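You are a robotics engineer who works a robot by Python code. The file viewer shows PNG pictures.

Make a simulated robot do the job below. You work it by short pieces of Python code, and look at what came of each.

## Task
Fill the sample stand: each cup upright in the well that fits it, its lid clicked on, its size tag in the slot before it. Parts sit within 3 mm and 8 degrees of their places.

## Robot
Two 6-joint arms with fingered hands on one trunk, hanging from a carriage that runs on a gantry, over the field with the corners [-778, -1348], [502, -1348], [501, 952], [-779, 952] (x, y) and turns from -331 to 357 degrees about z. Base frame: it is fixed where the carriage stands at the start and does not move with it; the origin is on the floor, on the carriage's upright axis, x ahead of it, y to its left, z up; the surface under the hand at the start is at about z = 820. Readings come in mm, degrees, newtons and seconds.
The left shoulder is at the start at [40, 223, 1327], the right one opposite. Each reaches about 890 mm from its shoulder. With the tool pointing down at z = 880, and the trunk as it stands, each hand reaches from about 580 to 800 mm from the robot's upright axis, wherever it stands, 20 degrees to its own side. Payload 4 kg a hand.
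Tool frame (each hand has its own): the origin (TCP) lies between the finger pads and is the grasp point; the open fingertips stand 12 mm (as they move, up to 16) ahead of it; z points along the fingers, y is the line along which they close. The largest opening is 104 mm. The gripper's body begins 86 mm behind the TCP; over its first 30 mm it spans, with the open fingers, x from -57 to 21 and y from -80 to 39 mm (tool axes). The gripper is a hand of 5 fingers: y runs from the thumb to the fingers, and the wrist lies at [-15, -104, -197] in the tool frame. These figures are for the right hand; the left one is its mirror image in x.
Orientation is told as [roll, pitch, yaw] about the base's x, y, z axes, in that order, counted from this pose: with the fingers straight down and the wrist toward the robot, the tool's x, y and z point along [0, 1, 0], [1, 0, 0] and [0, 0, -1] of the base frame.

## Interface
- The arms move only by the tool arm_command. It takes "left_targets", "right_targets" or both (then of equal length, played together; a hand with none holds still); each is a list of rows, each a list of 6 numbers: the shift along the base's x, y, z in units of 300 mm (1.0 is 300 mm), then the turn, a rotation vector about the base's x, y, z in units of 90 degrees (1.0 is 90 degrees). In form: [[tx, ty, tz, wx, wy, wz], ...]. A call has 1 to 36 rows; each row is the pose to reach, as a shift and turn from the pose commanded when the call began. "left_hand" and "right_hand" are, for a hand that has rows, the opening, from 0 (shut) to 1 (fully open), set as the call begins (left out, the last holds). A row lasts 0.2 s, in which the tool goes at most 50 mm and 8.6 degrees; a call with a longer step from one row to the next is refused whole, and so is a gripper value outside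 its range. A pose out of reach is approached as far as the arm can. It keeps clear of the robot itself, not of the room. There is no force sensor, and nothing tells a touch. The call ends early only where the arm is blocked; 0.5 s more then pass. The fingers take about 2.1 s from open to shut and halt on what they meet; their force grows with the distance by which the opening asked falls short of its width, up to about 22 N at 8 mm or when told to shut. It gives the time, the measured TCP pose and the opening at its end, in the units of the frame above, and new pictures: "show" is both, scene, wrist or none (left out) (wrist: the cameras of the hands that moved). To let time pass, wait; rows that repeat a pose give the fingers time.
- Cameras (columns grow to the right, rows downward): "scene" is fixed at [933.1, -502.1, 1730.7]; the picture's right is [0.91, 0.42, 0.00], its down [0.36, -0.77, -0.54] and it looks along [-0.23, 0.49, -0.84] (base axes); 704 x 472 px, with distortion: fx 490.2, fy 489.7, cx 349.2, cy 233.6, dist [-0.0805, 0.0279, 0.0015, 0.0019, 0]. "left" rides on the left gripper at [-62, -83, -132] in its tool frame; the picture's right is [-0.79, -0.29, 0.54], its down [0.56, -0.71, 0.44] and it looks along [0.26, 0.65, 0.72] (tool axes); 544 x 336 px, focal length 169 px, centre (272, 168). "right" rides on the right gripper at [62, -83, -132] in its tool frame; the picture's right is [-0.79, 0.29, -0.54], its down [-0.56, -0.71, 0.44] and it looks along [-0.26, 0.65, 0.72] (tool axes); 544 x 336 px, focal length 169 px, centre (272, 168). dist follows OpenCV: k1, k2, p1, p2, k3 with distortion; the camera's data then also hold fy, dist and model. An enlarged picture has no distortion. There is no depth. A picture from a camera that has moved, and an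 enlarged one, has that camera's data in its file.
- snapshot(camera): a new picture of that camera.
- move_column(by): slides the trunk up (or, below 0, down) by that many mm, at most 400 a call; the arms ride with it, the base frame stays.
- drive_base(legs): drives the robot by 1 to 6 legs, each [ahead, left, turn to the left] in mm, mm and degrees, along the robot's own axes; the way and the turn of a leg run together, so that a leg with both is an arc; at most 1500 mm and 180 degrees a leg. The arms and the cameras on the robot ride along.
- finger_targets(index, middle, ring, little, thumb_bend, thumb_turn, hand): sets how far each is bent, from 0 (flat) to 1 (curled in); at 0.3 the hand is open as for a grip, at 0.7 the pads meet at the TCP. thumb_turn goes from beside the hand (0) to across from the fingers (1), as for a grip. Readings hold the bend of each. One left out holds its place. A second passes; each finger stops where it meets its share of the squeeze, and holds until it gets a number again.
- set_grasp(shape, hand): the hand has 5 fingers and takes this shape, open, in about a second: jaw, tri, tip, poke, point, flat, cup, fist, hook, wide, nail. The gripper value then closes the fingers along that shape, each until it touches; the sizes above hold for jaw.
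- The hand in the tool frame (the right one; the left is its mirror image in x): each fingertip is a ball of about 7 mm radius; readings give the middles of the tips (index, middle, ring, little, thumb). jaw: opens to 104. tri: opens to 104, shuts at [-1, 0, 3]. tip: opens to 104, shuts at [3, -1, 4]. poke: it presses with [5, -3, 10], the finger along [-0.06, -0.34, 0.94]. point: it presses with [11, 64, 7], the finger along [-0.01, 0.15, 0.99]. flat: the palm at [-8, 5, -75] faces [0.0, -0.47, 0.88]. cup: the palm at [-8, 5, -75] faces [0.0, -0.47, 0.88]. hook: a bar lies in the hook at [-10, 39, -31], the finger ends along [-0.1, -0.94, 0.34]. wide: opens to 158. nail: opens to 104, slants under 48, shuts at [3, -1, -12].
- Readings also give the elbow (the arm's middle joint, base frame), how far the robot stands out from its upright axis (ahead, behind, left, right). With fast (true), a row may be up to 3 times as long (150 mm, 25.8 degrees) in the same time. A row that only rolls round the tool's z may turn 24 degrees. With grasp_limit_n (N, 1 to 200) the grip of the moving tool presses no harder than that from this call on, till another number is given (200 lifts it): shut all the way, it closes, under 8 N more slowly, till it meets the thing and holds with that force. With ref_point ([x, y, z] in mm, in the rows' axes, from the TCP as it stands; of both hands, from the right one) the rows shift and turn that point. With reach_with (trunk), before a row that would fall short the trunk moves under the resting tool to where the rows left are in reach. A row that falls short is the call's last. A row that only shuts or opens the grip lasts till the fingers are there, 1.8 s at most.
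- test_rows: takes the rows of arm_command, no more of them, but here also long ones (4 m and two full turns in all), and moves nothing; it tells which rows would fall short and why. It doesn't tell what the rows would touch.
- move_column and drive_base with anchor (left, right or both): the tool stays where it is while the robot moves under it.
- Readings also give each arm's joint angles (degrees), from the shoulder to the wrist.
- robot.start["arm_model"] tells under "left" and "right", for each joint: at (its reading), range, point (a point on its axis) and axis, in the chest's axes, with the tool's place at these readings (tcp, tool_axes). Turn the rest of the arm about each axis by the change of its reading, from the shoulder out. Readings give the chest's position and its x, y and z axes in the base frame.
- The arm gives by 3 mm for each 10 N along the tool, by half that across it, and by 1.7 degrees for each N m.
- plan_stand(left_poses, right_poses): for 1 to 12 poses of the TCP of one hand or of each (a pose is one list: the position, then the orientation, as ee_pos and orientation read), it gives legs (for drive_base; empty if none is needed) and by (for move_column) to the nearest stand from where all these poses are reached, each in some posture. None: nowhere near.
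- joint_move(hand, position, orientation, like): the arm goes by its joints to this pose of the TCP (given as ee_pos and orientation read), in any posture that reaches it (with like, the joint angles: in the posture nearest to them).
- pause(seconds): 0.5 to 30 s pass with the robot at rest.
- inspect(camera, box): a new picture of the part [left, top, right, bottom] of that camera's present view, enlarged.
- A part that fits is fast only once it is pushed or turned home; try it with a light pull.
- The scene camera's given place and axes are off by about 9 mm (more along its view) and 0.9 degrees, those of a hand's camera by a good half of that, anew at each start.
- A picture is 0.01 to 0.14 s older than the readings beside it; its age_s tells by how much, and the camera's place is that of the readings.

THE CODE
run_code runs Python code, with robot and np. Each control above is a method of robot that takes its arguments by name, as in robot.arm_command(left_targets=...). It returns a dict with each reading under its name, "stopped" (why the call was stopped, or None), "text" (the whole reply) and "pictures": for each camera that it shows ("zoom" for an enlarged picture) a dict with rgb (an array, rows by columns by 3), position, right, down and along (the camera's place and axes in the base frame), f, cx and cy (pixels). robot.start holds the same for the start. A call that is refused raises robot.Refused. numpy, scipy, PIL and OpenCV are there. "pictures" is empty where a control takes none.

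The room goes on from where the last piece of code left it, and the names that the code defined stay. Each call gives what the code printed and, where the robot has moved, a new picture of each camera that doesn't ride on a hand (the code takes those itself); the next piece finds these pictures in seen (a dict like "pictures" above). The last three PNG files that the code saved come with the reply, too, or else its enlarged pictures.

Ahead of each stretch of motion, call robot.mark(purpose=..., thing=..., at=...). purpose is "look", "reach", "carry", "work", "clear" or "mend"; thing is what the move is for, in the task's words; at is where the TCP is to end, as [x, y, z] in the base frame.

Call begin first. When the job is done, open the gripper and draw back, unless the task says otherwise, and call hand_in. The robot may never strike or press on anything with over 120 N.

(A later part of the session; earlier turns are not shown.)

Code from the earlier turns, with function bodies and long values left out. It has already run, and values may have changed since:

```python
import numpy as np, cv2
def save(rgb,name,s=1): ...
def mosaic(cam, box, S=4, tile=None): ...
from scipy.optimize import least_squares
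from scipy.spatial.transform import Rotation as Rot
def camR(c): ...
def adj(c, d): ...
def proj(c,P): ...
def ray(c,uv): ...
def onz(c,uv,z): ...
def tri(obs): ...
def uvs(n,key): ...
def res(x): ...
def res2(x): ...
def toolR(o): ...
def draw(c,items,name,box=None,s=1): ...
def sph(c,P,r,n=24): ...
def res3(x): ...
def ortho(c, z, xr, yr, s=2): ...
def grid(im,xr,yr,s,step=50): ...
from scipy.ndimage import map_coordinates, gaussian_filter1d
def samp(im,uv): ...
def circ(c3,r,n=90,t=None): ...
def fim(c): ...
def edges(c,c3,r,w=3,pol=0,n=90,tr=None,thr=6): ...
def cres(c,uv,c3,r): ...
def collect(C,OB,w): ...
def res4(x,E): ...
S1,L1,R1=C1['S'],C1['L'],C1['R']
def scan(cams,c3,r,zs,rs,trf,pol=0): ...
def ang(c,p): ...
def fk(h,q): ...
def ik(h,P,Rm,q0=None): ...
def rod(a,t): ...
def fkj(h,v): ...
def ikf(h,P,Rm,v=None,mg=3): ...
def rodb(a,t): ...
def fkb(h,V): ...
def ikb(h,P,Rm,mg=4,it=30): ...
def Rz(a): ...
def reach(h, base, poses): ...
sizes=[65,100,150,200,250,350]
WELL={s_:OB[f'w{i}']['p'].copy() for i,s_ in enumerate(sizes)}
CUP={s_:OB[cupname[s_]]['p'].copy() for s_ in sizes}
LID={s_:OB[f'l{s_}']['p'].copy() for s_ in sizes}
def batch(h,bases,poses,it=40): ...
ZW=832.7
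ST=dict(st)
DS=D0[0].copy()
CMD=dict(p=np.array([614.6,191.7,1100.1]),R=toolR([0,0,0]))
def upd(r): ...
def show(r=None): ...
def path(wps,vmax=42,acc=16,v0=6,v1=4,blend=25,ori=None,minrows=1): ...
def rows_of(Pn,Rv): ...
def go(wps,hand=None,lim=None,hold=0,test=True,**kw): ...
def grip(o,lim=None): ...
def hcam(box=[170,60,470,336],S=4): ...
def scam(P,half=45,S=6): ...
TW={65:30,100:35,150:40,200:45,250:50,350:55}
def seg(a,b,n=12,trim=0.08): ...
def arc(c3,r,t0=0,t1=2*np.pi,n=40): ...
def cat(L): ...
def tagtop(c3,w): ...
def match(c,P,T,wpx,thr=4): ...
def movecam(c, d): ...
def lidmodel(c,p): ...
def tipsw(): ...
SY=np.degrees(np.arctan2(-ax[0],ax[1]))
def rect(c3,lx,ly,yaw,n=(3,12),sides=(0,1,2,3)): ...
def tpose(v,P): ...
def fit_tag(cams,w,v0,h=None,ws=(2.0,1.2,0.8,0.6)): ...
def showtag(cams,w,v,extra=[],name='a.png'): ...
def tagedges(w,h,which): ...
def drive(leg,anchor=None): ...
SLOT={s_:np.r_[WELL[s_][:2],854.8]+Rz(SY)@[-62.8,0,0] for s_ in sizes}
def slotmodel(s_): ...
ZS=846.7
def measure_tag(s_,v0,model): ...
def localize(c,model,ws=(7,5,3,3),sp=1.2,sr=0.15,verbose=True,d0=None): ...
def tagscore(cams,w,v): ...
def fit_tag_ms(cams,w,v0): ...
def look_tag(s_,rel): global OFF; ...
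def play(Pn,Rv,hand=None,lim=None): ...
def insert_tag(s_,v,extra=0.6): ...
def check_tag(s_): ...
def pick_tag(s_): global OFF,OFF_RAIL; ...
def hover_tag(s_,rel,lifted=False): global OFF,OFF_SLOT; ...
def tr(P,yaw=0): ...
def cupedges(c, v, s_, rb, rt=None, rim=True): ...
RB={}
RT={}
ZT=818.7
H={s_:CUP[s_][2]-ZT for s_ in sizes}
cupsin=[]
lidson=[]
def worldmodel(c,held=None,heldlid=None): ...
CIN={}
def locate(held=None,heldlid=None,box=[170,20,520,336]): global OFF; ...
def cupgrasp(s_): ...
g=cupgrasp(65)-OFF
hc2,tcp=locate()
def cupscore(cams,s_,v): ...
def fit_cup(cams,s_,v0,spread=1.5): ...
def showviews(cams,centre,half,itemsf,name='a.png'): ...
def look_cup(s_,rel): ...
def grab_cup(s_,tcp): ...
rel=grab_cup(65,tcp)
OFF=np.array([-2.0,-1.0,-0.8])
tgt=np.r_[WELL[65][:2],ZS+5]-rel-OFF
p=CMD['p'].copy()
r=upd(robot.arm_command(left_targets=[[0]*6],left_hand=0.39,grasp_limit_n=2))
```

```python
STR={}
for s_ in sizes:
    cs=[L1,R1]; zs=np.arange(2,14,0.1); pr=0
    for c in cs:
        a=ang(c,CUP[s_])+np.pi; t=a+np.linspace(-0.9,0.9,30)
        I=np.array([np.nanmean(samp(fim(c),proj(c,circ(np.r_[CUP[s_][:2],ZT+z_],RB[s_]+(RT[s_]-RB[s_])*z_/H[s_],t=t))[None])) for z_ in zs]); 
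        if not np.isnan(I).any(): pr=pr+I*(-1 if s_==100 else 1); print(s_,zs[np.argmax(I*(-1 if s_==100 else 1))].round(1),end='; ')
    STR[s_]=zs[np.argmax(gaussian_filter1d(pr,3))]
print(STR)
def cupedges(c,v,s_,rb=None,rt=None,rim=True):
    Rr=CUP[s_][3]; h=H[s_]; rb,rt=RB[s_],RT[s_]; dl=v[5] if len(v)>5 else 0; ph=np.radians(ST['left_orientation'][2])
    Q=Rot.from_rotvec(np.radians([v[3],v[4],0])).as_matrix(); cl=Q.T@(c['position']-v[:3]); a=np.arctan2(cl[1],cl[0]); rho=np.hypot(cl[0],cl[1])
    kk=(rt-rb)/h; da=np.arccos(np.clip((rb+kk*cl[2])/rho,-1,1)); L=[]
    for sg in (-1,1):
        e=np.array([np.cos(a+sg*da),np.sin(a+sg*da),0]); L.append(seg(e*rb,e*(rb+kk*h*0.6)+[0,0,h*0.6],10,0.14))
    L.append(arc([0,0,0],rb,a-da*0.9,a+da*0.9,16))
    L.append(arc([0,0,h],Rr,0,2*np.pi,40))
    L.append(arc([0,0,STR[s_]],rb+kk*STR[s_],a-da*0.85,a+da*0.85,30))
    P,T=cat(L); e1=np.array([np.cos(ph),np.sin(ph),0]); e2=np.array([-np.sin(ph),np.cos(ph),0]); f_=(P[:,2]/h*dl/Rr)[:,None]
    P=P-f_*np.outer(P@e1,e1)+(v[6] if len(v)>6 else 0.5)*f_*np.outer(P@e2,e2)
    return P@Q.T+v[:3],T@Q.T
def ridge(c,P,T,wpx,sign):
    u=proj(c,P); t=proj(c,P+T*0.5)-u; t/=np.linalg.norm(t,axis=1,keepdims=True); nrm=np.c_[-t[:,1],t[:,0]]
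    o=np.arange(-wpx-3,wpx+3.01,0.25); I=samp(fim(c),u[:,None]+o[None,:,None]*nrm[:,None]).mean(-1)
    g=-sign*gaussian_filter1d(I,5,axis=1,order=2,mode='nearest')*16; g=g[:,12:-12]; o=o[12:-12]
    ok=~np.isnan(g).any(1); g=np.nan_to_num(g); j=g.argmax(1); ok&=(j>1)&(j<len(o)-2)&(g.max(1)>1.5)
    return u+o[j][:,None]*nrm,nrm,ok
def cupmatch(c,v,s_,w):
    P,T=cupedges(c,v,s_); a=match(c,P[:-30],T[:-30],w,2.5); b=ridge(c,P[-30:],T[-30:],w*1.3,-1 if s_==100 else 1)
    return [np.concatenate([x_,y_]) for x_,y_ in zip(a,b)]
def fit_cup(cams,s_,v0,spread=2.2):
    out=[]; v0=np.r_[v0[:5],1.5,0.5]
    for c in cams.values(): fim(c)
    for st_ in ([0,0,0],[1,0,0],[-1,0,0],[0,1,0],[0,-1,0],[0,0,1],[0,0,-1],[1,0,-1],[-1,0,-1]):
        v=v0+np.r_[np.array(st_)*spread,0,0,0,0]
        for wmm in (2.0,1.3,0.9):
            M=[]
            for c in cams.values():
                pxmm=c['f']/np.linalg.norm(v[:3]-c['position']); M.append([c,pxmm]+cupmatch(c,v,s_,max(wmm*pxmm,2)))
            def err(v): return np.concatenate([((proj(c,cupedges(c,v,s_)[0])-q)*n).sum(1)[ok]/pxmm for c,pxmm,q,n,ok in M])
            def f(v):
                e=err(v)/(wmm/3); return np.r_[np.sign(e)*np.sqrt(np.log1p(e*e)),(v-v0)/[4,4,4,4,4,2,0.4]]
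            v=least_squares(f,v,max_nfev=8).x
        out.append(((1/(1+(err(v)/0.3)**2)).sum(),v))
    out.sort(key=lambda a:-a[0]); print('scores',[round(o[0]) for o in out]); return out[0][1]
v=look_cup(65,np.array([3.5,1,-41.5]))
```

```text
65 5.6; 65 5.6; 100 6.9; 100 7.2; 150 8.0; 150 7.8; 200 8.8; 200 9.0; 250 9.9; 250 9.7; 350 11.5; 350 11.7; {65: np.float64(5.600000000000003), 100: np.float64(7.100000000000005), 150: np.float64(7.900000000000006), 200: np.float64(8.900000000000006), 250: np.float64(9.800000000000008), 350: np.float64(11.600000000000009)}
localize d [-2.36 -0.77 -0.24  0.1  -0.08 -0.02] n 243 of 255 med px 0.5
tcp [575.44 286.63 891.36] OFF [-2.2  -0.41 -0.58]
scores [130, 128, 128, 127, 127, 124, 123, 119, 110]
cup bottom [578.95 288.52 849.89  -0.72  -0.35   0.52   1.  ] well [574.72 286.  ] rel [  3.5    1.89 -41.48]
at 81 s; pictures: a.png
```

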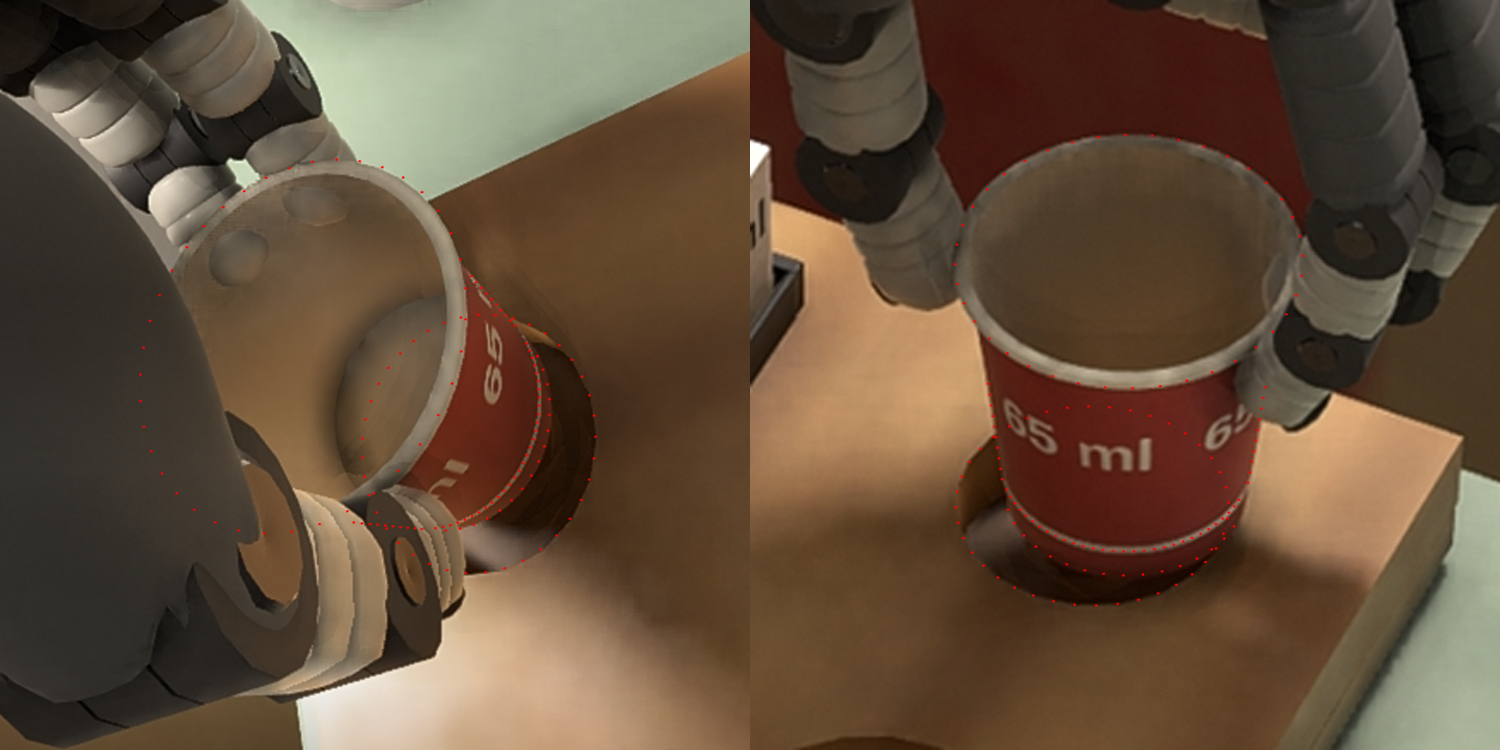

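```python
def insert_cup(s_,v,extra=0.5):
    b=v[:3].copy(); tcp=CMD['p']+OFF
    Q=Rot.from_rotvec(np.radians([v[3],v[4],0])).as_matrix().T; rv=Rot.from_matrix(Q).as_rotvec()
    arm=Q@(tcp-b); z0=b[2]; z1=min(z0-0.5,ZS+1.5); zE=ZW-extra
    Pn=[tcp+0.65*(np.r_[WELL[s_][:2],z0]+arm-tcp)+[0,0,(z1-z0)*0.35]]; Rv=[rv*0.65]
    for z_ in (z1,z1+(zE-z1)*0.22,z1+(zE-z1)*0.55,z1+(zE-z1)*0.85,zE):
        Pn.append(np.r_[WELL[s_][:2],z_]+arm); Rv.append(rv)
    play(np.array(Pn)-OFF,np.array(Rv))
def rimfit(cams,c3,r,ws=(1.5,1.0,0.7)):
    # centre, tilt and ovalness of a rim
    best=None
    def M_(u):
        t=np.linspace(0,2*np.pi,60,endpoint=False); rr=r+u[5]*np.cos(2*t)+u[6]*np.sin(2*t); P=np.c_[rr*np.cos(t),rr*np.sin(t),0*t]; Q=Rot.from_rotvec(np.radians([u[3],u[4],0])).as_matrix()
        return P@Q.T+u[:3],np.c_[-np.sin(t),np.cos(t),0*t]
    for st_ in ([0,0,0],[1.2,0,0],[-1.2,0,0],[0,1.2,0],[0,-1.2,0],[0,0,1.2],[0,0,-1.2]):
        u=np.r_[np.array(c3)+st_,0,0,0,0]
        for wmm in ws:
            M=[(c,c['f']/np.linalg.norm(u[:3]-c['position'])) for c in cams.values()]; M=[(c,px)+match(c,*M_(u),max(wmm*px,2),2.5) for c,px in M]
            def err(u): return np.concatenate([((proj(c,M_(u)[0])-q)*n).sum(1)[ok]/px for c,px,q,n,ok in M])
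            def f(u): e=err(u)/(wmm/3); return np.r_[np.sign(e)*np.sqrt(np.log1p(e*e)),(u[:3]-c3)/3,u[3:5]/1.5,u[5:]/0.7]
            u=least_squares(f,u,max_nfev=8).x
        sc=(1/(1+(err(u)/0.3)**2)).sum()
        if best is None or sc>best[0]: best=(sc,u)
    return best[1],M_(best[1])[0],best[0]
def check_cup(s_):
    hc2,tcp=locate(held=s_); c3=np.r_[WELL[s_][:2],ZW+H[s_]]; cams=dict(H=hc2,S=scam(c3-[0,0,H[s_]/3],30+H[s_]*0.17))
    for c in cams.values(): fim(c)
    u,P,sc=rimfit(cams,c3,CUP[s_][3]); print('rim',u,'vs',c3,'score',round(sc)); CIN[s_]=u[:3].copy()
    showviews(cams,c3-[0,0,H[s_]/3],35+H[s_]*0.5,lambda c:[P],'b.png')
insert_cup(65,v); grip(0.66); check_cup(65); cupsin.append(65)
```

```text
t 82.8 stopped None tcp [574.2, 283.3, 874.1] [0.8, 0.2, 10.2] cmd [573.7 284.  874.2] open 40.2 q [-20.1, 68.1, 0.0, 82.3, 66.9, -30.5, 5.0] base [175.2, -393.5, 0.0] chest 1327.4
t 83.9 stopped None tcp [574.3, 283.4, 874.3] [0.8, 0.2, 10.2] cmd [573.7 284.  874.2] open 66.8 q [-20.2, 68.1, 0.0, 82.3, 66.8, -30.5, 5.1] base [175.2, -393.5, 0.0] chest 1327.4
 tips [[-9.1, 41.0, 4.8], [9.3, 40.4, 3.9], [25.9, -7.7, -55.1], [42.0, -8.7, -61.8], [-0.4, -41.5, 2.7]]
localize d [-3.45 -1.44 -1.18 -0.03 -0.13 -0.  ] n 212 of 232 med px 0.57
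tcp [570.85 281.96 873.12] OFF [-2.82 -2.04 -1.13]
rim [574.28 286.17 878.22   2.03   0.25   0.22  -0.05] vs [574.72 286.   878.14] score 85
at 84 s; pictures: scene, b.png
```

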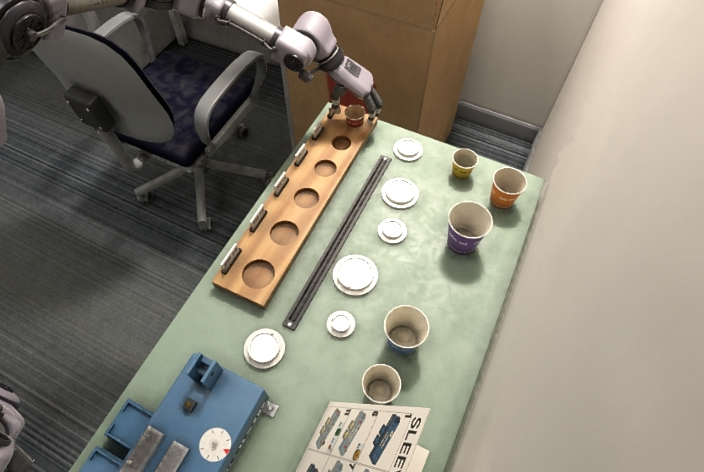

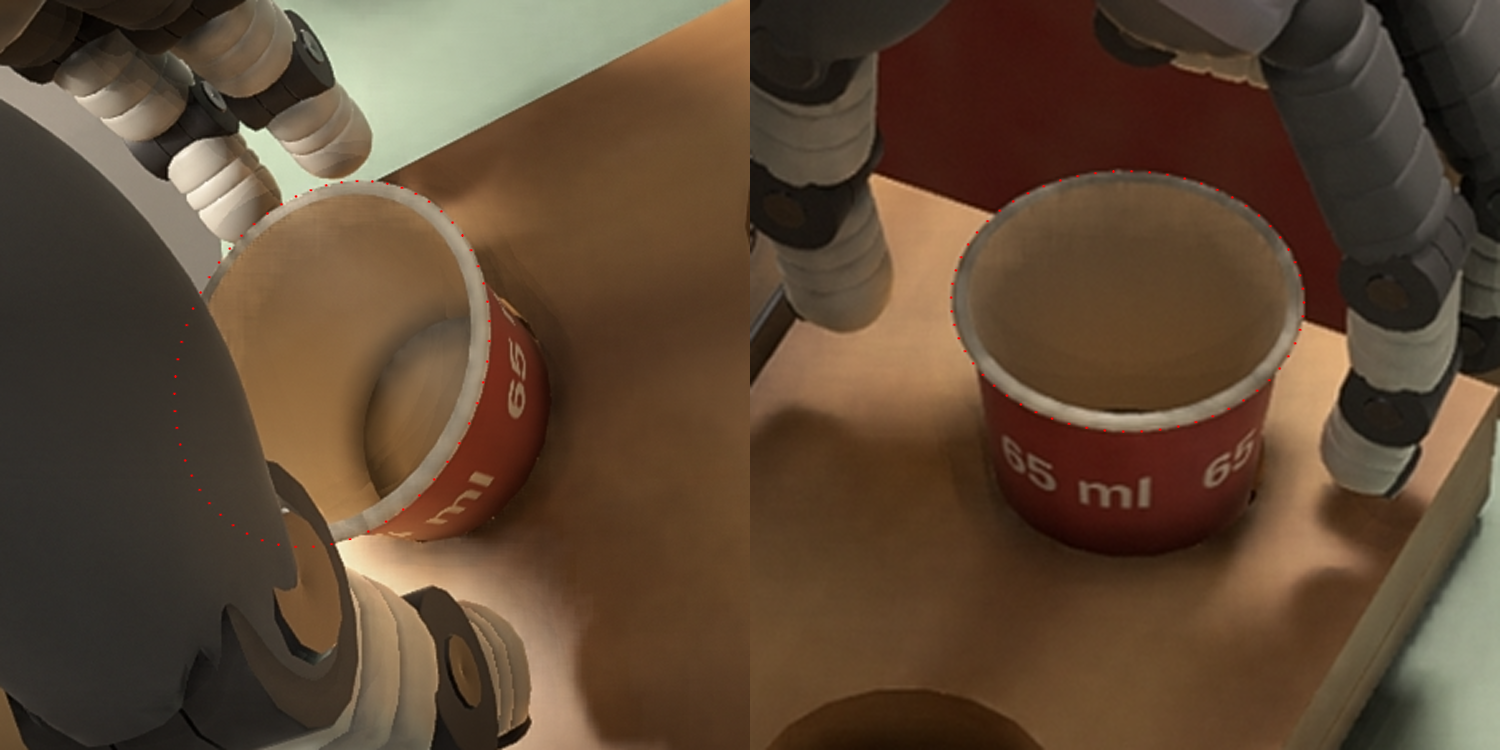

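```python
def touch(s_):
    r_=RT[s_]-1.1; return r_+np.sqrt((r_+7)**2-9.5**2)-7
def reach_cup(s_,off,yaw=0,zc=945,via=[],lift=True):
    g=cupgrasp(s_)-off; p=CMD['p'].copy(); op=min(1,(2*CUP[s_][3]+18)/104)
    robot.mark(purpose='reach',thing=f'{s_} ml cup',at=list(g))
    w=([[p[0],p[1],max(zc-10,p[2]+40)]] if lift else [])+via+[[g[0],g[1],max(zc,g[2]+52)],g]
    return w,op
w,op=reach_cup(150,np.array([-1.8,-0.6,-2.6]))
for yaw in (0,-8,-15):
    Pn,Rv=path(w,ori=[0,0,yaw],blend=[25,28],vmax=44,acc=10); print(yaw,len(Pn),robot.test_rows(left_targets=rows_of(Pn,Rv))['text'][:200])
```

```text
0 21 left hand would fall short: row 3, 4 (row 3: the arm can't take that pose from this posture; short by 23.0 mm and 0.0 degrees; another posture of the arm reaches the last pose; with reach_with the rob
-8 21 left hand would fall short: row 3, 4 (row 3: the arm can't take that pose from this posture; short by 23.0 mm and 0.0 degrees; another posture of the arm reaches the last pose; with reach_with the rob
-15 21 left hand would fall short: row 3, 4 (row 3: the arm can't take that pose from this posture; short by 23.0 mm and 0.0 degrees; another posture of the arm reaches the last pose; with reach_with the rob
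at 84 s; pictures: scene
```

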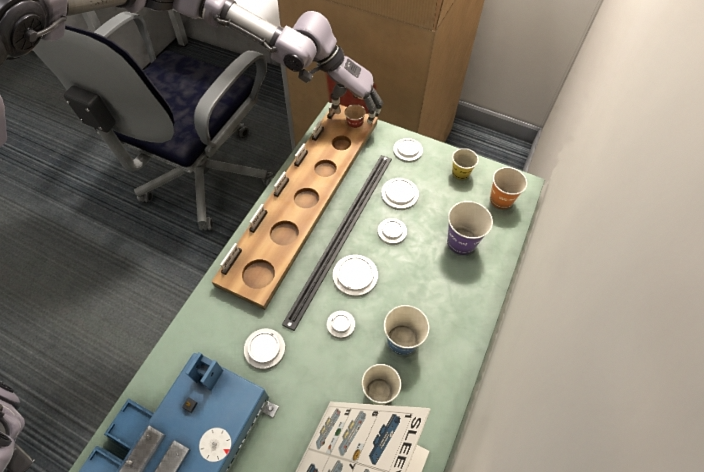

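```python
g=cupgrasp(150)-np.array([-1.8,-0.6,-2.6]); p=CMD['p'].copy()
w=[p+[5,1,14],p+[8,0,27],[680,190,925],[g[0],g[1],948],g]
for yaw in (0,-8,-15):
    Pn,Rv=path(w,ori=[0,0,yaw],blend=[5,8,50,28],vmax=44,acc=10); t=robot.test_rows(left_targets=rows_of(Pn,Rv))['text']; print(yaw,len(Pn),t[:200])
    if t.startswith('every'): break
print(Pn[:6])
if t.startswith('every'):
    play(Pn,Rv,hand=op)
    hc2,tcp=locate(); print('want',cupgrasp(150)); print(ST['left_fingertips'])
    draw(hc2,[worldmodel(hc2)[0]],'a.png',None,0.7); save(scam(tcp,50)['rgb'],'b.png',1.2)
```

```text
0 21 every row is in reach
left fingertips at the last pose, as now bent (base frame): [[937.0, -291.0, 876.0], [937.0, -272.0, 876.0], [889.0, -256.0, 935.0], [887.0, -240.0, 942.0], [854.0, -282.0, 877.0
[[577.18 284.7  884.08]
 [584.3  281.4  901.31]
 [604.94 261.75 906.87]
 [632.28 235.62 913.47]
 [661.68 205.8  920.39]
 [686.4  171.67 925.21]]
t 88.6 stopped None tcp [897.7, -280.5, 880.6] [0.1, -0.1, -0.1] cmd [ 895.7 -282.2  880.2] open 85.5 q [46.7, -15.0, 0.0, 37.8, -19.7, -49.6, 15.6] base [175.2, -393.5, 0.0] chest 1327.4
localize d [-3.2  -1.07 -2.48 -0.02  0.12 -0.  ] n 23 of 52 med px 0.35
tcp [ 894.5  -281.57  878.12] OFF [-1.22  0.64 -2.07]
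want [ 893.92 -282.8   877.58]
[[-9.9, 50.5, 4.4], [9.4, 49.2, 3.9], [25.9, -7.7, -55.1], [42.0, -8.7, -61.8], [0.7, -51.2, 2.8]]
at 89 s; pictures: scene, a.png, b.png
```

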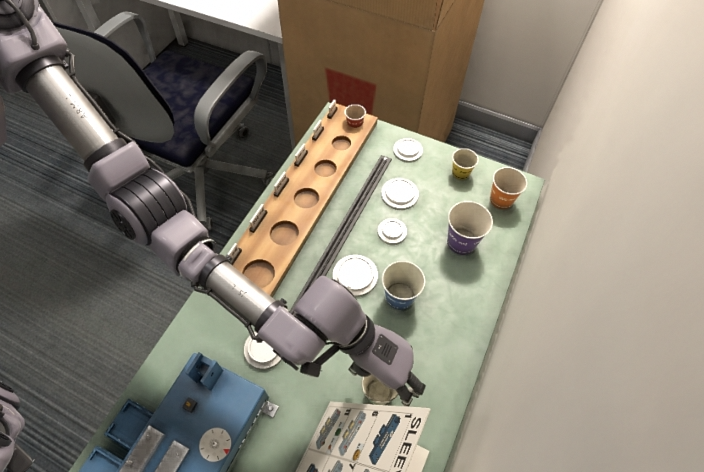

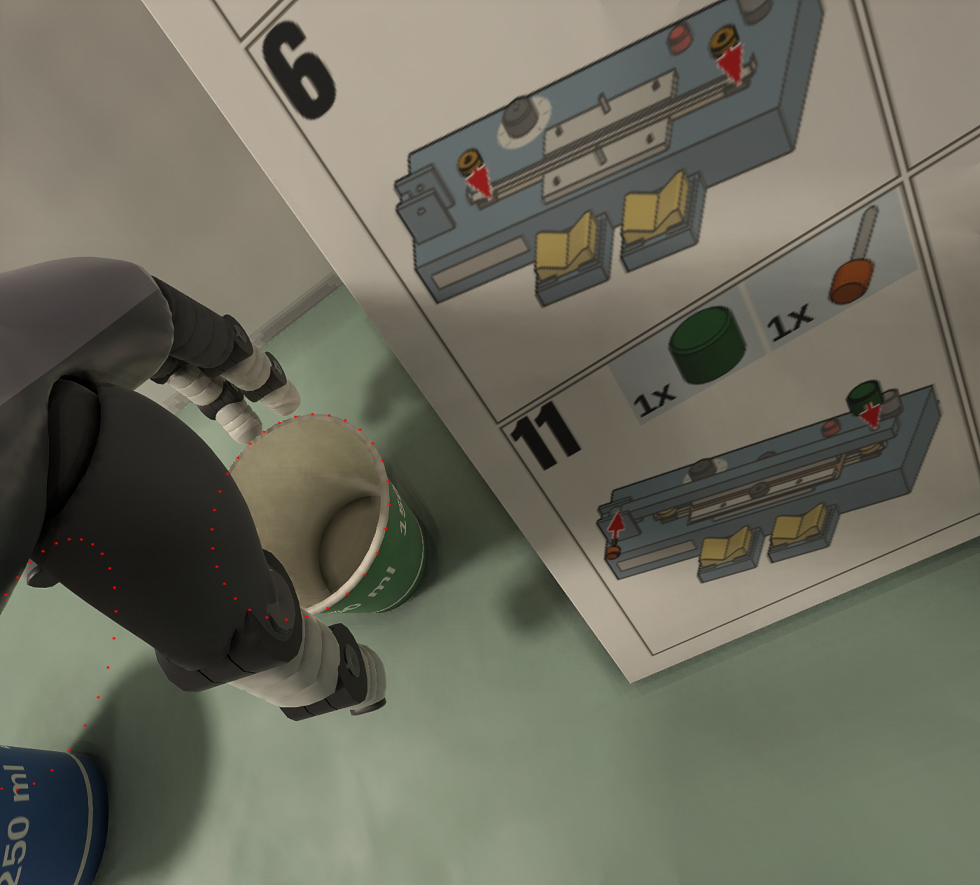

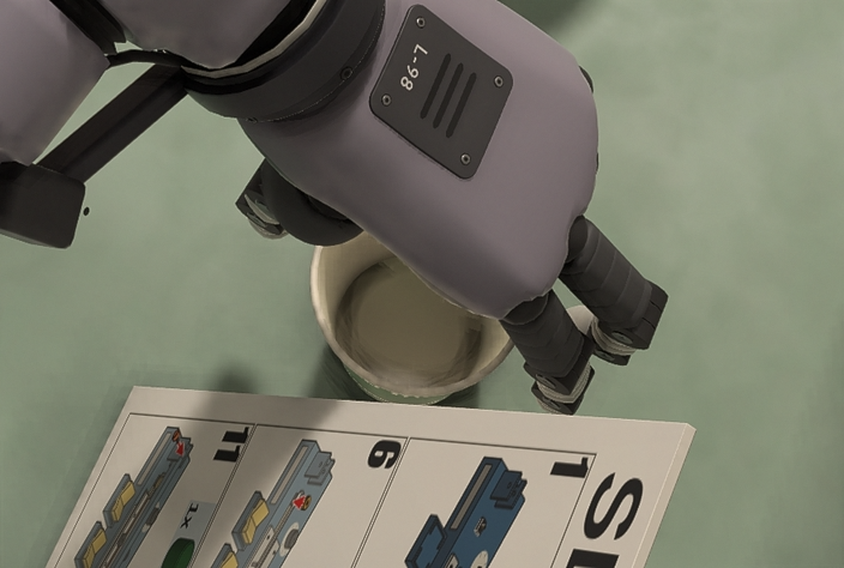

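```python
print(Pn.round())
print(ST['text'])
z=robot.inspect(camera='scene',box=[300,150,550,400])['pictures']['zoom']; save(z['rgb'],'a.png',2); ZB=adj(z,DS)
l=robot.snapshot(camera='left')['pictures']['left']; save(l['rgb'],'b.png',2.5)
```

```text
[[ 577.  285.  884.]
 [ 584.  281.  901.]
 [ 605.  262.  907.]
 [ 632.  236.  913.]
 [ 662.  206.  920.]
 [ 686.  172.  925.]
 [ 706.  134.  928.]
 [ 723.   95.  930.]
 [ 741.   57.  931.]
 [ 759.   18.  933.]
 [ 776.  -20.  935.]
 [ 794.  -59.  937.]
 [ 811.  -98.  939.]
 [ 829. -136.  941.]
 [ 847. -175.  943.]
 [ 864. -213.  945.]
 [ 882. -252.  947.]
 [ 895. -280.  933.]
 [ 896. -282.  907.]
 [ 896. -282.  889.]
 [ 896. -282.  880.]]
clock: 88.6
left_ee_pos: [897.7, -280.5, 880.6]
left_orientation: [0.1, -0.1, -0.1]
left_opening: 85.5
left_shape: tri
left_bend: [0.37, 0.37, 0.95, 0.96, 0.38, 0.99]
left_fingertips: [[-9.9, 50.5, 4.4], [9.4, 49.2, 3.9], [25.9, -7.7, -55.1], [42.0, -8.7, -61.8], [0.7, -51.2, 2.8]]
left_joint angles: [46.7, -15.0, 0.0, 37.8, -19.7, -49.6, 15.6]
left_elbow: [479.1, -258.3, 1120.0]
right_ee_pos: [716.0, -663.6, 1072.3]
right_orientation: [0.0, -0.1, 0.0]
right_opening: 103.6
right_shape: jaw
right_bend: [0.3, 0.3, 0.3, 0.3, 0.3, 0.98]
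right_fingertips: [[11.1, 57.8, 2.3], [-9.7, 59.2, 4.3], [-31.0, 59.4, 0.7], [-55.0, 55.3, -18.5], [-0.4, -58.4, 2.7]]
right_joint angles: [28.0, 0.2, 0.0, 116.1, 0.2, -107.1, 0.1]
right_elbow: [406.7, -616.8, 1038.3]
left joints allow a turn about the tool's z of: [40.0, -30.0]
trunk travel left (down, up): [-500.0, 300.0]
robot x, y, heading: [175.2, -393.5, 0.0]
stands out: [792.0, 94.0, 291.0, 334.0]
chest position: [178.6, -391.9, 1327.4]
chest axes: [[1.0, -0.0003, 0.0], [0.0003, 1.0, 0.0], [0.0, 0.0, 1.0]]
at 89 s; pictures: a.png, b.png
```

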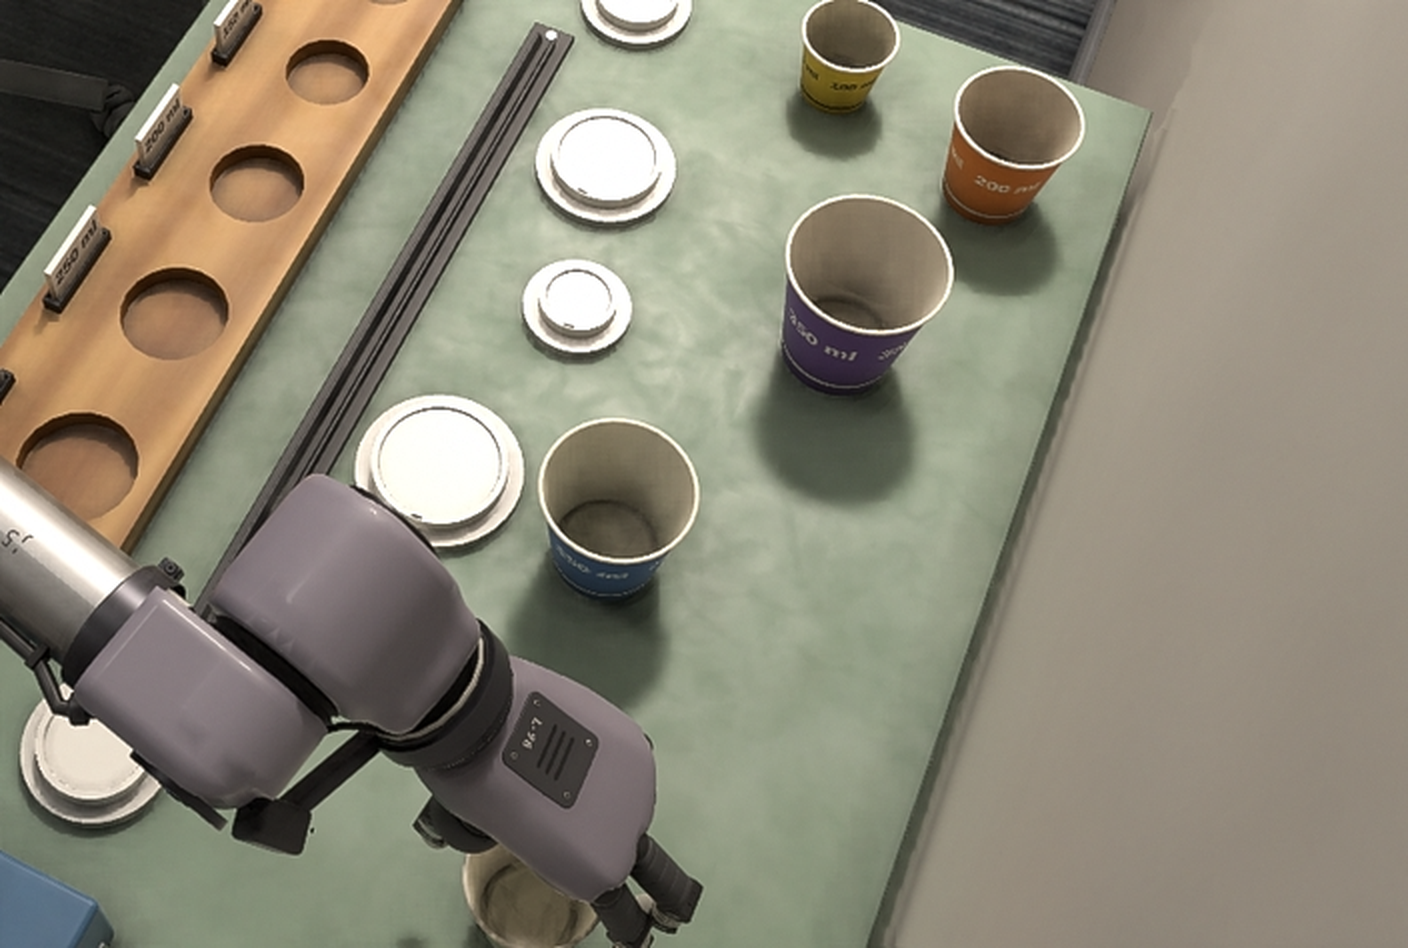

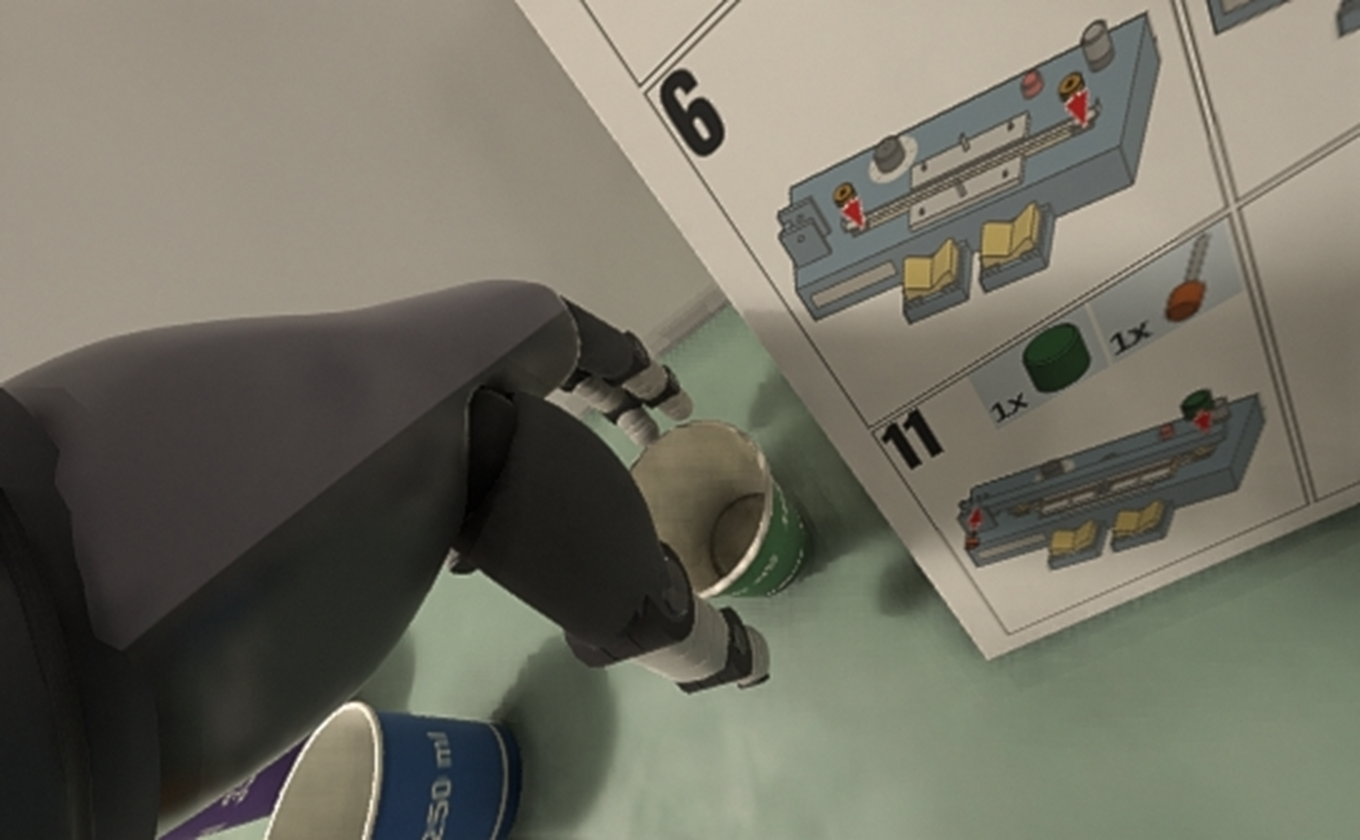

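```python
def refit_scene(p,guess=None,half=40,ws=(4,2,1.2),lid=False):
    p=p.copy()
    if guess is not None: p[:2]=guess
    c=scam(p[:3],half); fim(c)
    for w in ws:
        uv=edges(c,p[:3],p[3],w,-1,72)
        if len(uv)<10: return p,0
        p[:2]=least_squares(lambda u:cres(c,uv,np.r_[u,p[2]],p[3]),p[:2],loss='cauchy',f_scale=w/4).x
    return p,float((np.abs(cres(c,uv,p[:3],p[3]))<0.5).sum()/72)
g0=onz(ZB,np.array([619,490])/2,CUP[250][2]); pb,q_=refit_scene(CUP[250],g0[:2]); print('blue',pb,q_,'moved',pb[:2]-CUP[250][:2]); CUP[250]=pb
def survey():
    for s_ in sizes:
        if s_ not in cupsin:
            p,q_=refit_scene(CUP[s_],ws=(2,1.2)); print('cup',s_,(p-CUP[s_])[:2].round(1),round(q_,2),end=' | ')
    print()
    for s_ in sizes:
        if s_ not in lidson:
            p,q_=refit_scene(LID[s_],ws=(1.5,1.0)); print('lid',s_,(p-LID[s_])[:2].round(1),round(q_,2),end=' | ')
    print()
survey()
def grab_cup(s_,tcp):
    grip((touch(s_)-7)/104,lim=2.5); print('touch opening',touch(s_).round(1))
    return np.array([0.5*(CUP[s_][0]-tcp[0]),0.5*(CUP[s_][1]-tcp[1]),ZT-tcp[2]])
rel=grab_cup(150,tcp)
hc=hcam([200,90,400,280],4); save(hc['rgb'],'a.png')
```

```text
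blue [853.4  -89.1  894.75  40.87] 1.0 moved [-40.41  83.43]
cup 100 [ 0.1 -0. ] 1.0 | cup 150 [ 0.5 -0.5] 0.38 | cup 200 [0.1 0.1] 0.97 | cup 250 [ 0. -0.] 1.0 | cup 350 [0.1 0.1] 0.9 | 
lid 65 [0. 0.] 0 | lid 100 [ 0.1 -0.1] 1.0 | lid 150 [-0.1  0.1] 1.0 | lid 200 [-0.1  0.1] 0.54 | lid 250 [-0.   0.1] 1.0 | lid 350 [0.1 0. ] 0.81 | 
t 89.9 stopped None tcp [897.5, -280.5, 880.6] [0.1, -0.1, -0.1] cmd [ 895.7 -282.2  880.2] open 57.0 q [46.6, -15.0, 0.0, 37.9, -19.7, -49.6, 15.5] base [175.2, -393.5, 0.0] chest 1327.4
 tips [[-10.1, 36.3, 4.5], [10.2, 34.8, 4.4], [26.4, -7.1, -58.0], [42.3, -9.3, -64.4], [0.1, -36.1, 2.5]]
touch opening 59.4
at 90 s; pictures: scene, a.png
```

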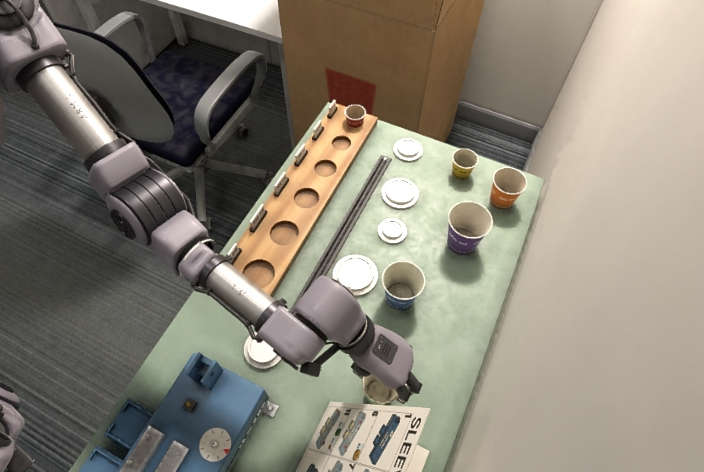

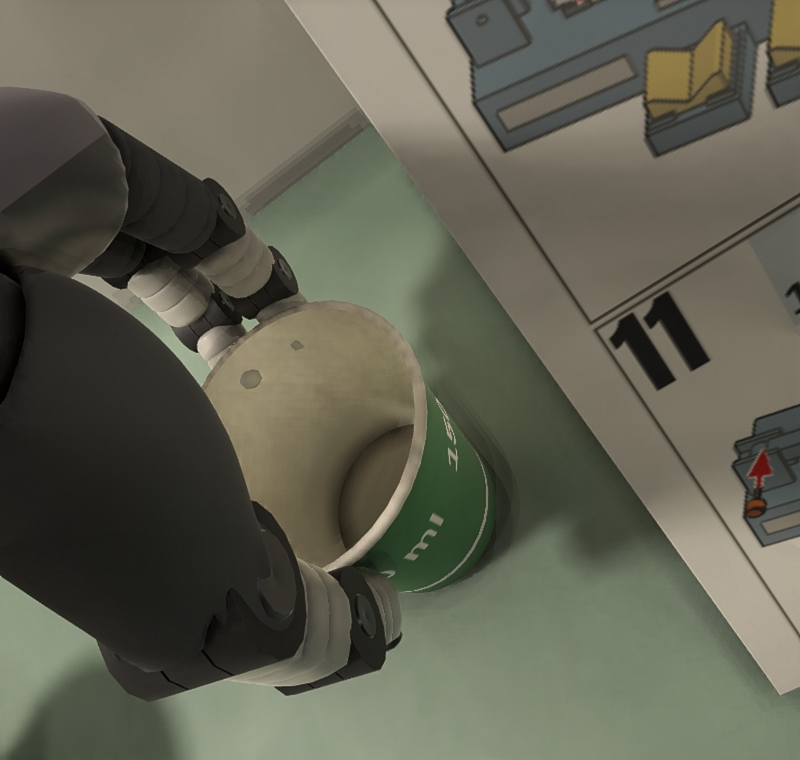

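```python
def carry_cup(s_,rel,off,via=[],yaw=0,lift=50,blend=None,up=16,first=True):
    robot.mark(purpose='carry',thing=f'{s_} ml cup',at=[WELL[s_][0],WELL[s_][1],ZW-rel[2]])
    tgt=np.r_[WELL[s_][:2],ZS+6]-rel-off; p=CMD['p'].copy()
    w=([p+[0,0,lift]] if first else [])+via+[tgt+[0,0,up],tgt]
    go(w,ori=[0,0,yaw],blend=blend or ([34] if first else [])+[70]*len(via)+[15],vmax=38,acc=7)
    return look_cup(s_,rel)
v=carry_cup(150,rel,np.array([-2.6,-1,-0.6]),via=[[750,-160,930]],yaw=15)
```

```text
Traceback (most recent call last):
  File "code51", line 8, in <module>
    v=carry_cup(150,rel,np.array([-2.6,-1,-0.6]),via=[[750,-160,930]],yaw=15)
  File "code51", line 6, in carry_cup
    go(w,ori=[0,0,yaw],blend=blend or ([34] if first else [])+[70]*len(via)+[15],vmax=38,acc=7)
    ~~^^^^^^^^^^^^^^^^^^^^^^^^^^^^^^^^^^^^^^^^^^^^^^^^^^^^^^^^^^^^^^^^^^^^^^^^^^^^^^^^^^^^^^^^^
  File "code17", line 34, in go
    if not t.startswith('every'): raise RuntimeError(t)
                                  ^^^^^^^^^^^^^^^^^^^^^
RuntimeError: left hand would fall short: row 18, 19 (row 18: the arm can't take that pose from this posture; short by 5.0 mm and 0.0 degrees; another posture of the arm reaches the last pose; with reach_with the robot looks for a place from which the rows are in reach)
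left fingertips at the last pose, as now bent (base frame): [[617.0, 125.0, 908.0], [611.0, 143.0, 908.0], [566.0, 147.0, 970.0], [560.0, 162.0, 977.0], [545.0, 115.0, 909.0]]
at 90 s; pictures: scene
```

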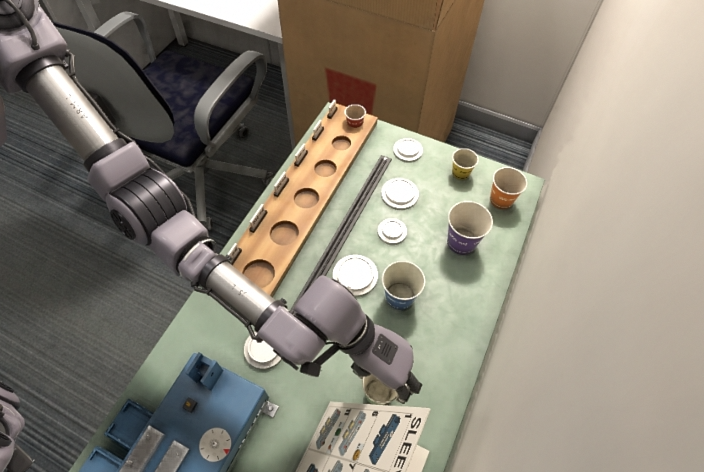

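```python
off=np.array([-2.6,-1,-0.6]); tgt=np.r_[WELL[150][:2],ZS+6]-rel-off; p=CMD['p'].copy()
for yaw in (20,25,30,35):
    Pn,Rv=path([p+[0,0,50],[750,-160,928],tgt+[0,0,12],tgt],ori=[0,0,yaw],blend=[34,70,12],vmax=38,acc=7)
    t=robot.test_rows(left_targets=rows_of(Pn,Rv))['text']
    V,ok=batch('left',[[178.6,-391.9,0,1327.4]],[list(tgt+[0,0,dz])+[yaw] for dz in (-20,0,12,35)],it=200)
    print(yaw,t[:60],V[0].round().tolist(),ok)
```

```text
20 every row is in reach
left fingertips at the last pose, as n [[-27.0, 59.0, 112.0, 22.0, -49.0, 54.0], [-33.0, 69.0, 114.0, 22.0, -45.0, 65.0], [-39.0, 78.0, 114.0, 19.0, -41.0, 77.0], [-40.0, 85.0, 118.0, 25.0, -40.0, 78.0]] [[ True  True False False]]
25 every row is in reach
left fingertips at the last pose, as n [[-25.0, 56.0, 112.0, 19.0, -54.0, 57.0], [-29.0, 64.0, 115.0, 20.0, -52.0, 64.0], [-35.0, 73.0, 116.0, 19.0, -48.0, 75.0], [-30.0, 70.0, 119.0, 26.0, -55.0, 67.0]] [[ True  True  True False]]
30 every row is in reach
left fingertips at the last pose, as n [[-23.0, 53.0, 112.0, 17.0, -59.0, 59.0], [-26.0, 59.0, 115.0, 18.0, -58.0, 65.0], [-29.0, 65.0, 117.0, 19.0, -57.0, 71.0], [-32.0, 73.0, 119.0, 21.0, -56.0, 78.0]] [[ True  True  True False]]
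35 every row is in reach
left fingertips at the last pose, as n [[-21.0, 50.0, 112.0, 14.0, -63.0, 61.0], [-23.0, 55.0, 115.0, 16.0, -64.0, 66.0], [-25.0, 60.0, 117.0, 18.0, -63.0, 70.0], [-35.0, 76.0, 120.0, 20.0, -58.0, 86.0]] [[ True  True  True False]]
at 90 s; pictures: scene
```

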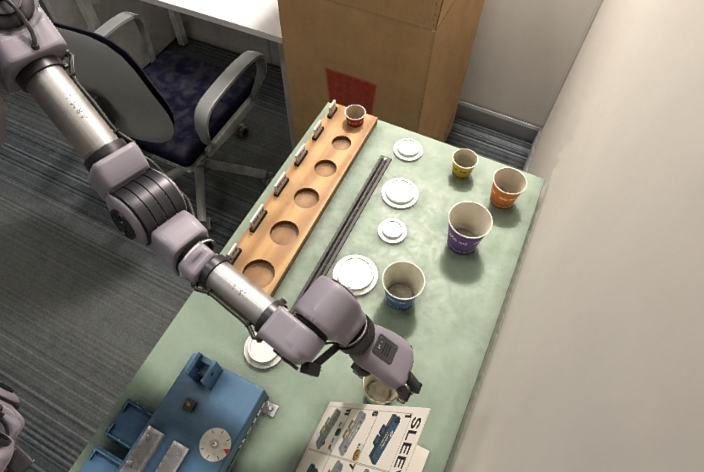

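```python
v=carry_cup(150,rel,off,via=[[750,-160,928]],yaw=30,up=12,blend=[34,70,12])
```

```text
t 94.2 stopped None tcp [579.5, 123.4, 912.5] [-0.1, 0.2, 30.1] cmd [579.2 123.5 912.7] open 53.6 q [-25.9, 59.7, 0.0, 114.8, 18.9, -58.1, 64.9] base [175.3, -393.5, 0.0] chest 1327.4
localize d [-2.18 -1.48 -1.03  0.17 -0.06 -0.04] n 291 of 371 med px 0.49
tcp [577.32 121.92 911.47] OFF [-1.9  -1.6  -1.25]
scores [74, 73, 70, 68, 60, 50, 48, 44, 44]
cup bottom [576.86 121.76 856.23  -1.07   0.84   2.93   0.08] well [576.19 122.06] rel [ -0.46  -0.17 -55.23]
at 94 s; pictures: scene, a.png
```

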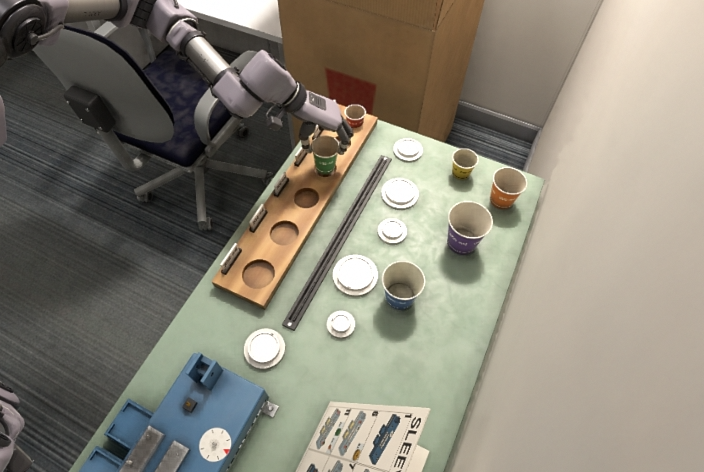

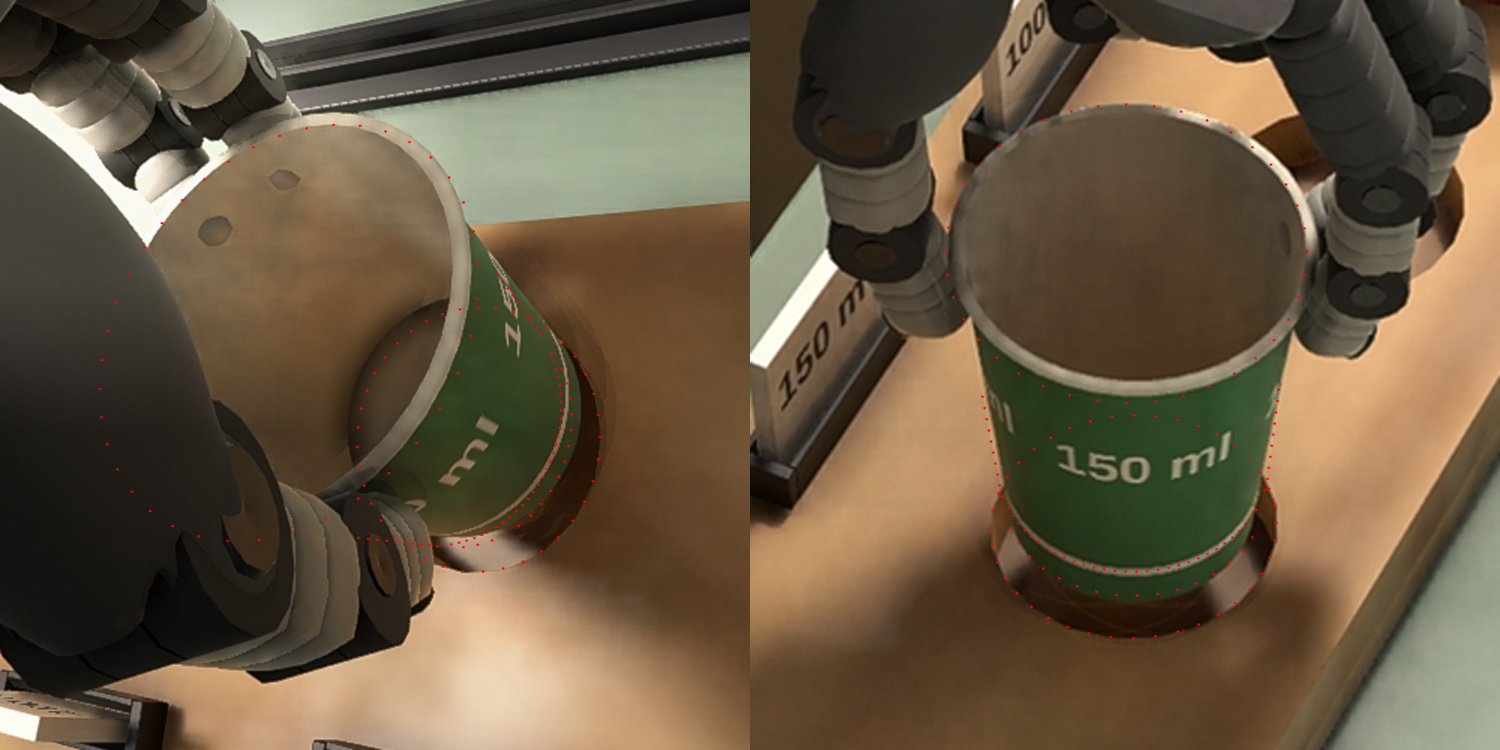

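```python
def cupedges(c,v,s_,rb=None,rt=None,rim=True):
    Rr=CUP[s_][3]; h=H[s_]; rb,rt=RB[s_],RT[s_]; dl=v[5]; ph=np.radians(ST['left_orientation'][2])
    Q=Rot.from_rotvec(np.radians([v[3],v[4],0])).as_matrix(); cl=Q.T@(c['position']-v[:3]); a=np.arctan2(cl[1],cl[0]); rho=np.hypot(cl[0],cl[1])
    kk=(rt-rb)/h; da=np.arccos(np.clip((rb+kk*cl[2])/rho,-1,1)); L=[]
    for sg in (-1,1):
        e=np.array([np.cos(a+sg*da),np.sin(a+sg*da),0]); L.append(seg(e*rb,e*(rb+kk*h*0.6)+[0,0,h*0.6],10,0.14))
    L.append(arc([0,0,0],rb,a-da*0.9,a+da*0.9,16))
    L.append(arc([0,0,h],Rr,0,2*np.pi,40))
    L.append(arc([0,0,STR[s_]],rb+kk*STR[s_],a-da*0.85,a+da*0.85,30))
    P,T=cat(L); e1=np.array([np.cos(ph),np.sin(ph),0]); e2=np.array([-np.sin(ph),np.cos(ph),0]); f_=((v[7]+(1-v[7])*P[:,2]/h)*dl/Rr)[:,None]
    P=P-f_*np.outer(P@e1,e1)+v[6]*f_*np.outer(P@e2,e2)
    return P@Q.T+v[:3],T@Q.T
def fit_cup(cams,s_,v0,spread=2.0):
    out=[]; v0=np.r_[v0[:5],2.5,0.3,0.7]
    for c in cams.values(): fim(c)
    for st_ in ([0,0,0],[1,0,0],[-1,0,0],[0,1,0],[0,-1,0],[0,0,.7],[0,0,-.7],[1,1,0],[-1,1,0],[1,-1,0],[-1,-1,0]):
        v=v0+np.r_[np.array(st_)*spread,0,0,0,0,0]
        for wmm in (1.8,1.2,0.9):
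            M=[]
            for c in cams.values():
                pxmm=c['f']/np.linalg.norm(v[:3]-c['position']); M.append([c,pxmm]+cupmatch(c,v,s_,max(wmm*pxmm,2)))
            def err(v): return np.concatenate([((proj(c,cupedges(c,v,s_)[0])-q)*n).sum(1)[ok]/pxmm for c,pxmm,q,n,ok in M])
            def f(v):
                e=err(v)/(wmm/3); return np.r_[np.sign(e)*np.sqrt(np.log1p(e*e)),(v-v0)/[4,4,1,3,3,2,0.4,0.4]]
            v=least_squares(f,v,max_nfev=8).x
        out.append(((1/(1+(err(v)/0.3)**2)).sum(),v))
    out.sort(key=lambda a:-a[0]); print('scores',[round(o[0]) for o in out]); return out[0][1]
v=look_cup(150,rel)
```

```text
localize d [-2.16 -1.48 -1.03  0.17 -0.05 -0.04] n 291 of 371 med px 0.49
tcp [577.34 121.92 911.47] OFF [-1.89 -1.61 -1.24]
scores [109, 101, 96, 91, 78, 72, 62, 56, 54, 53, 50]
cup bottom [577.72 119.95 856.8   -2.72  -0.03   3.02   0.25   0.68] well [576.19 122.06] rel [  0.39  -1.97 -54.67]
at 94 s; pictures: a.png
```

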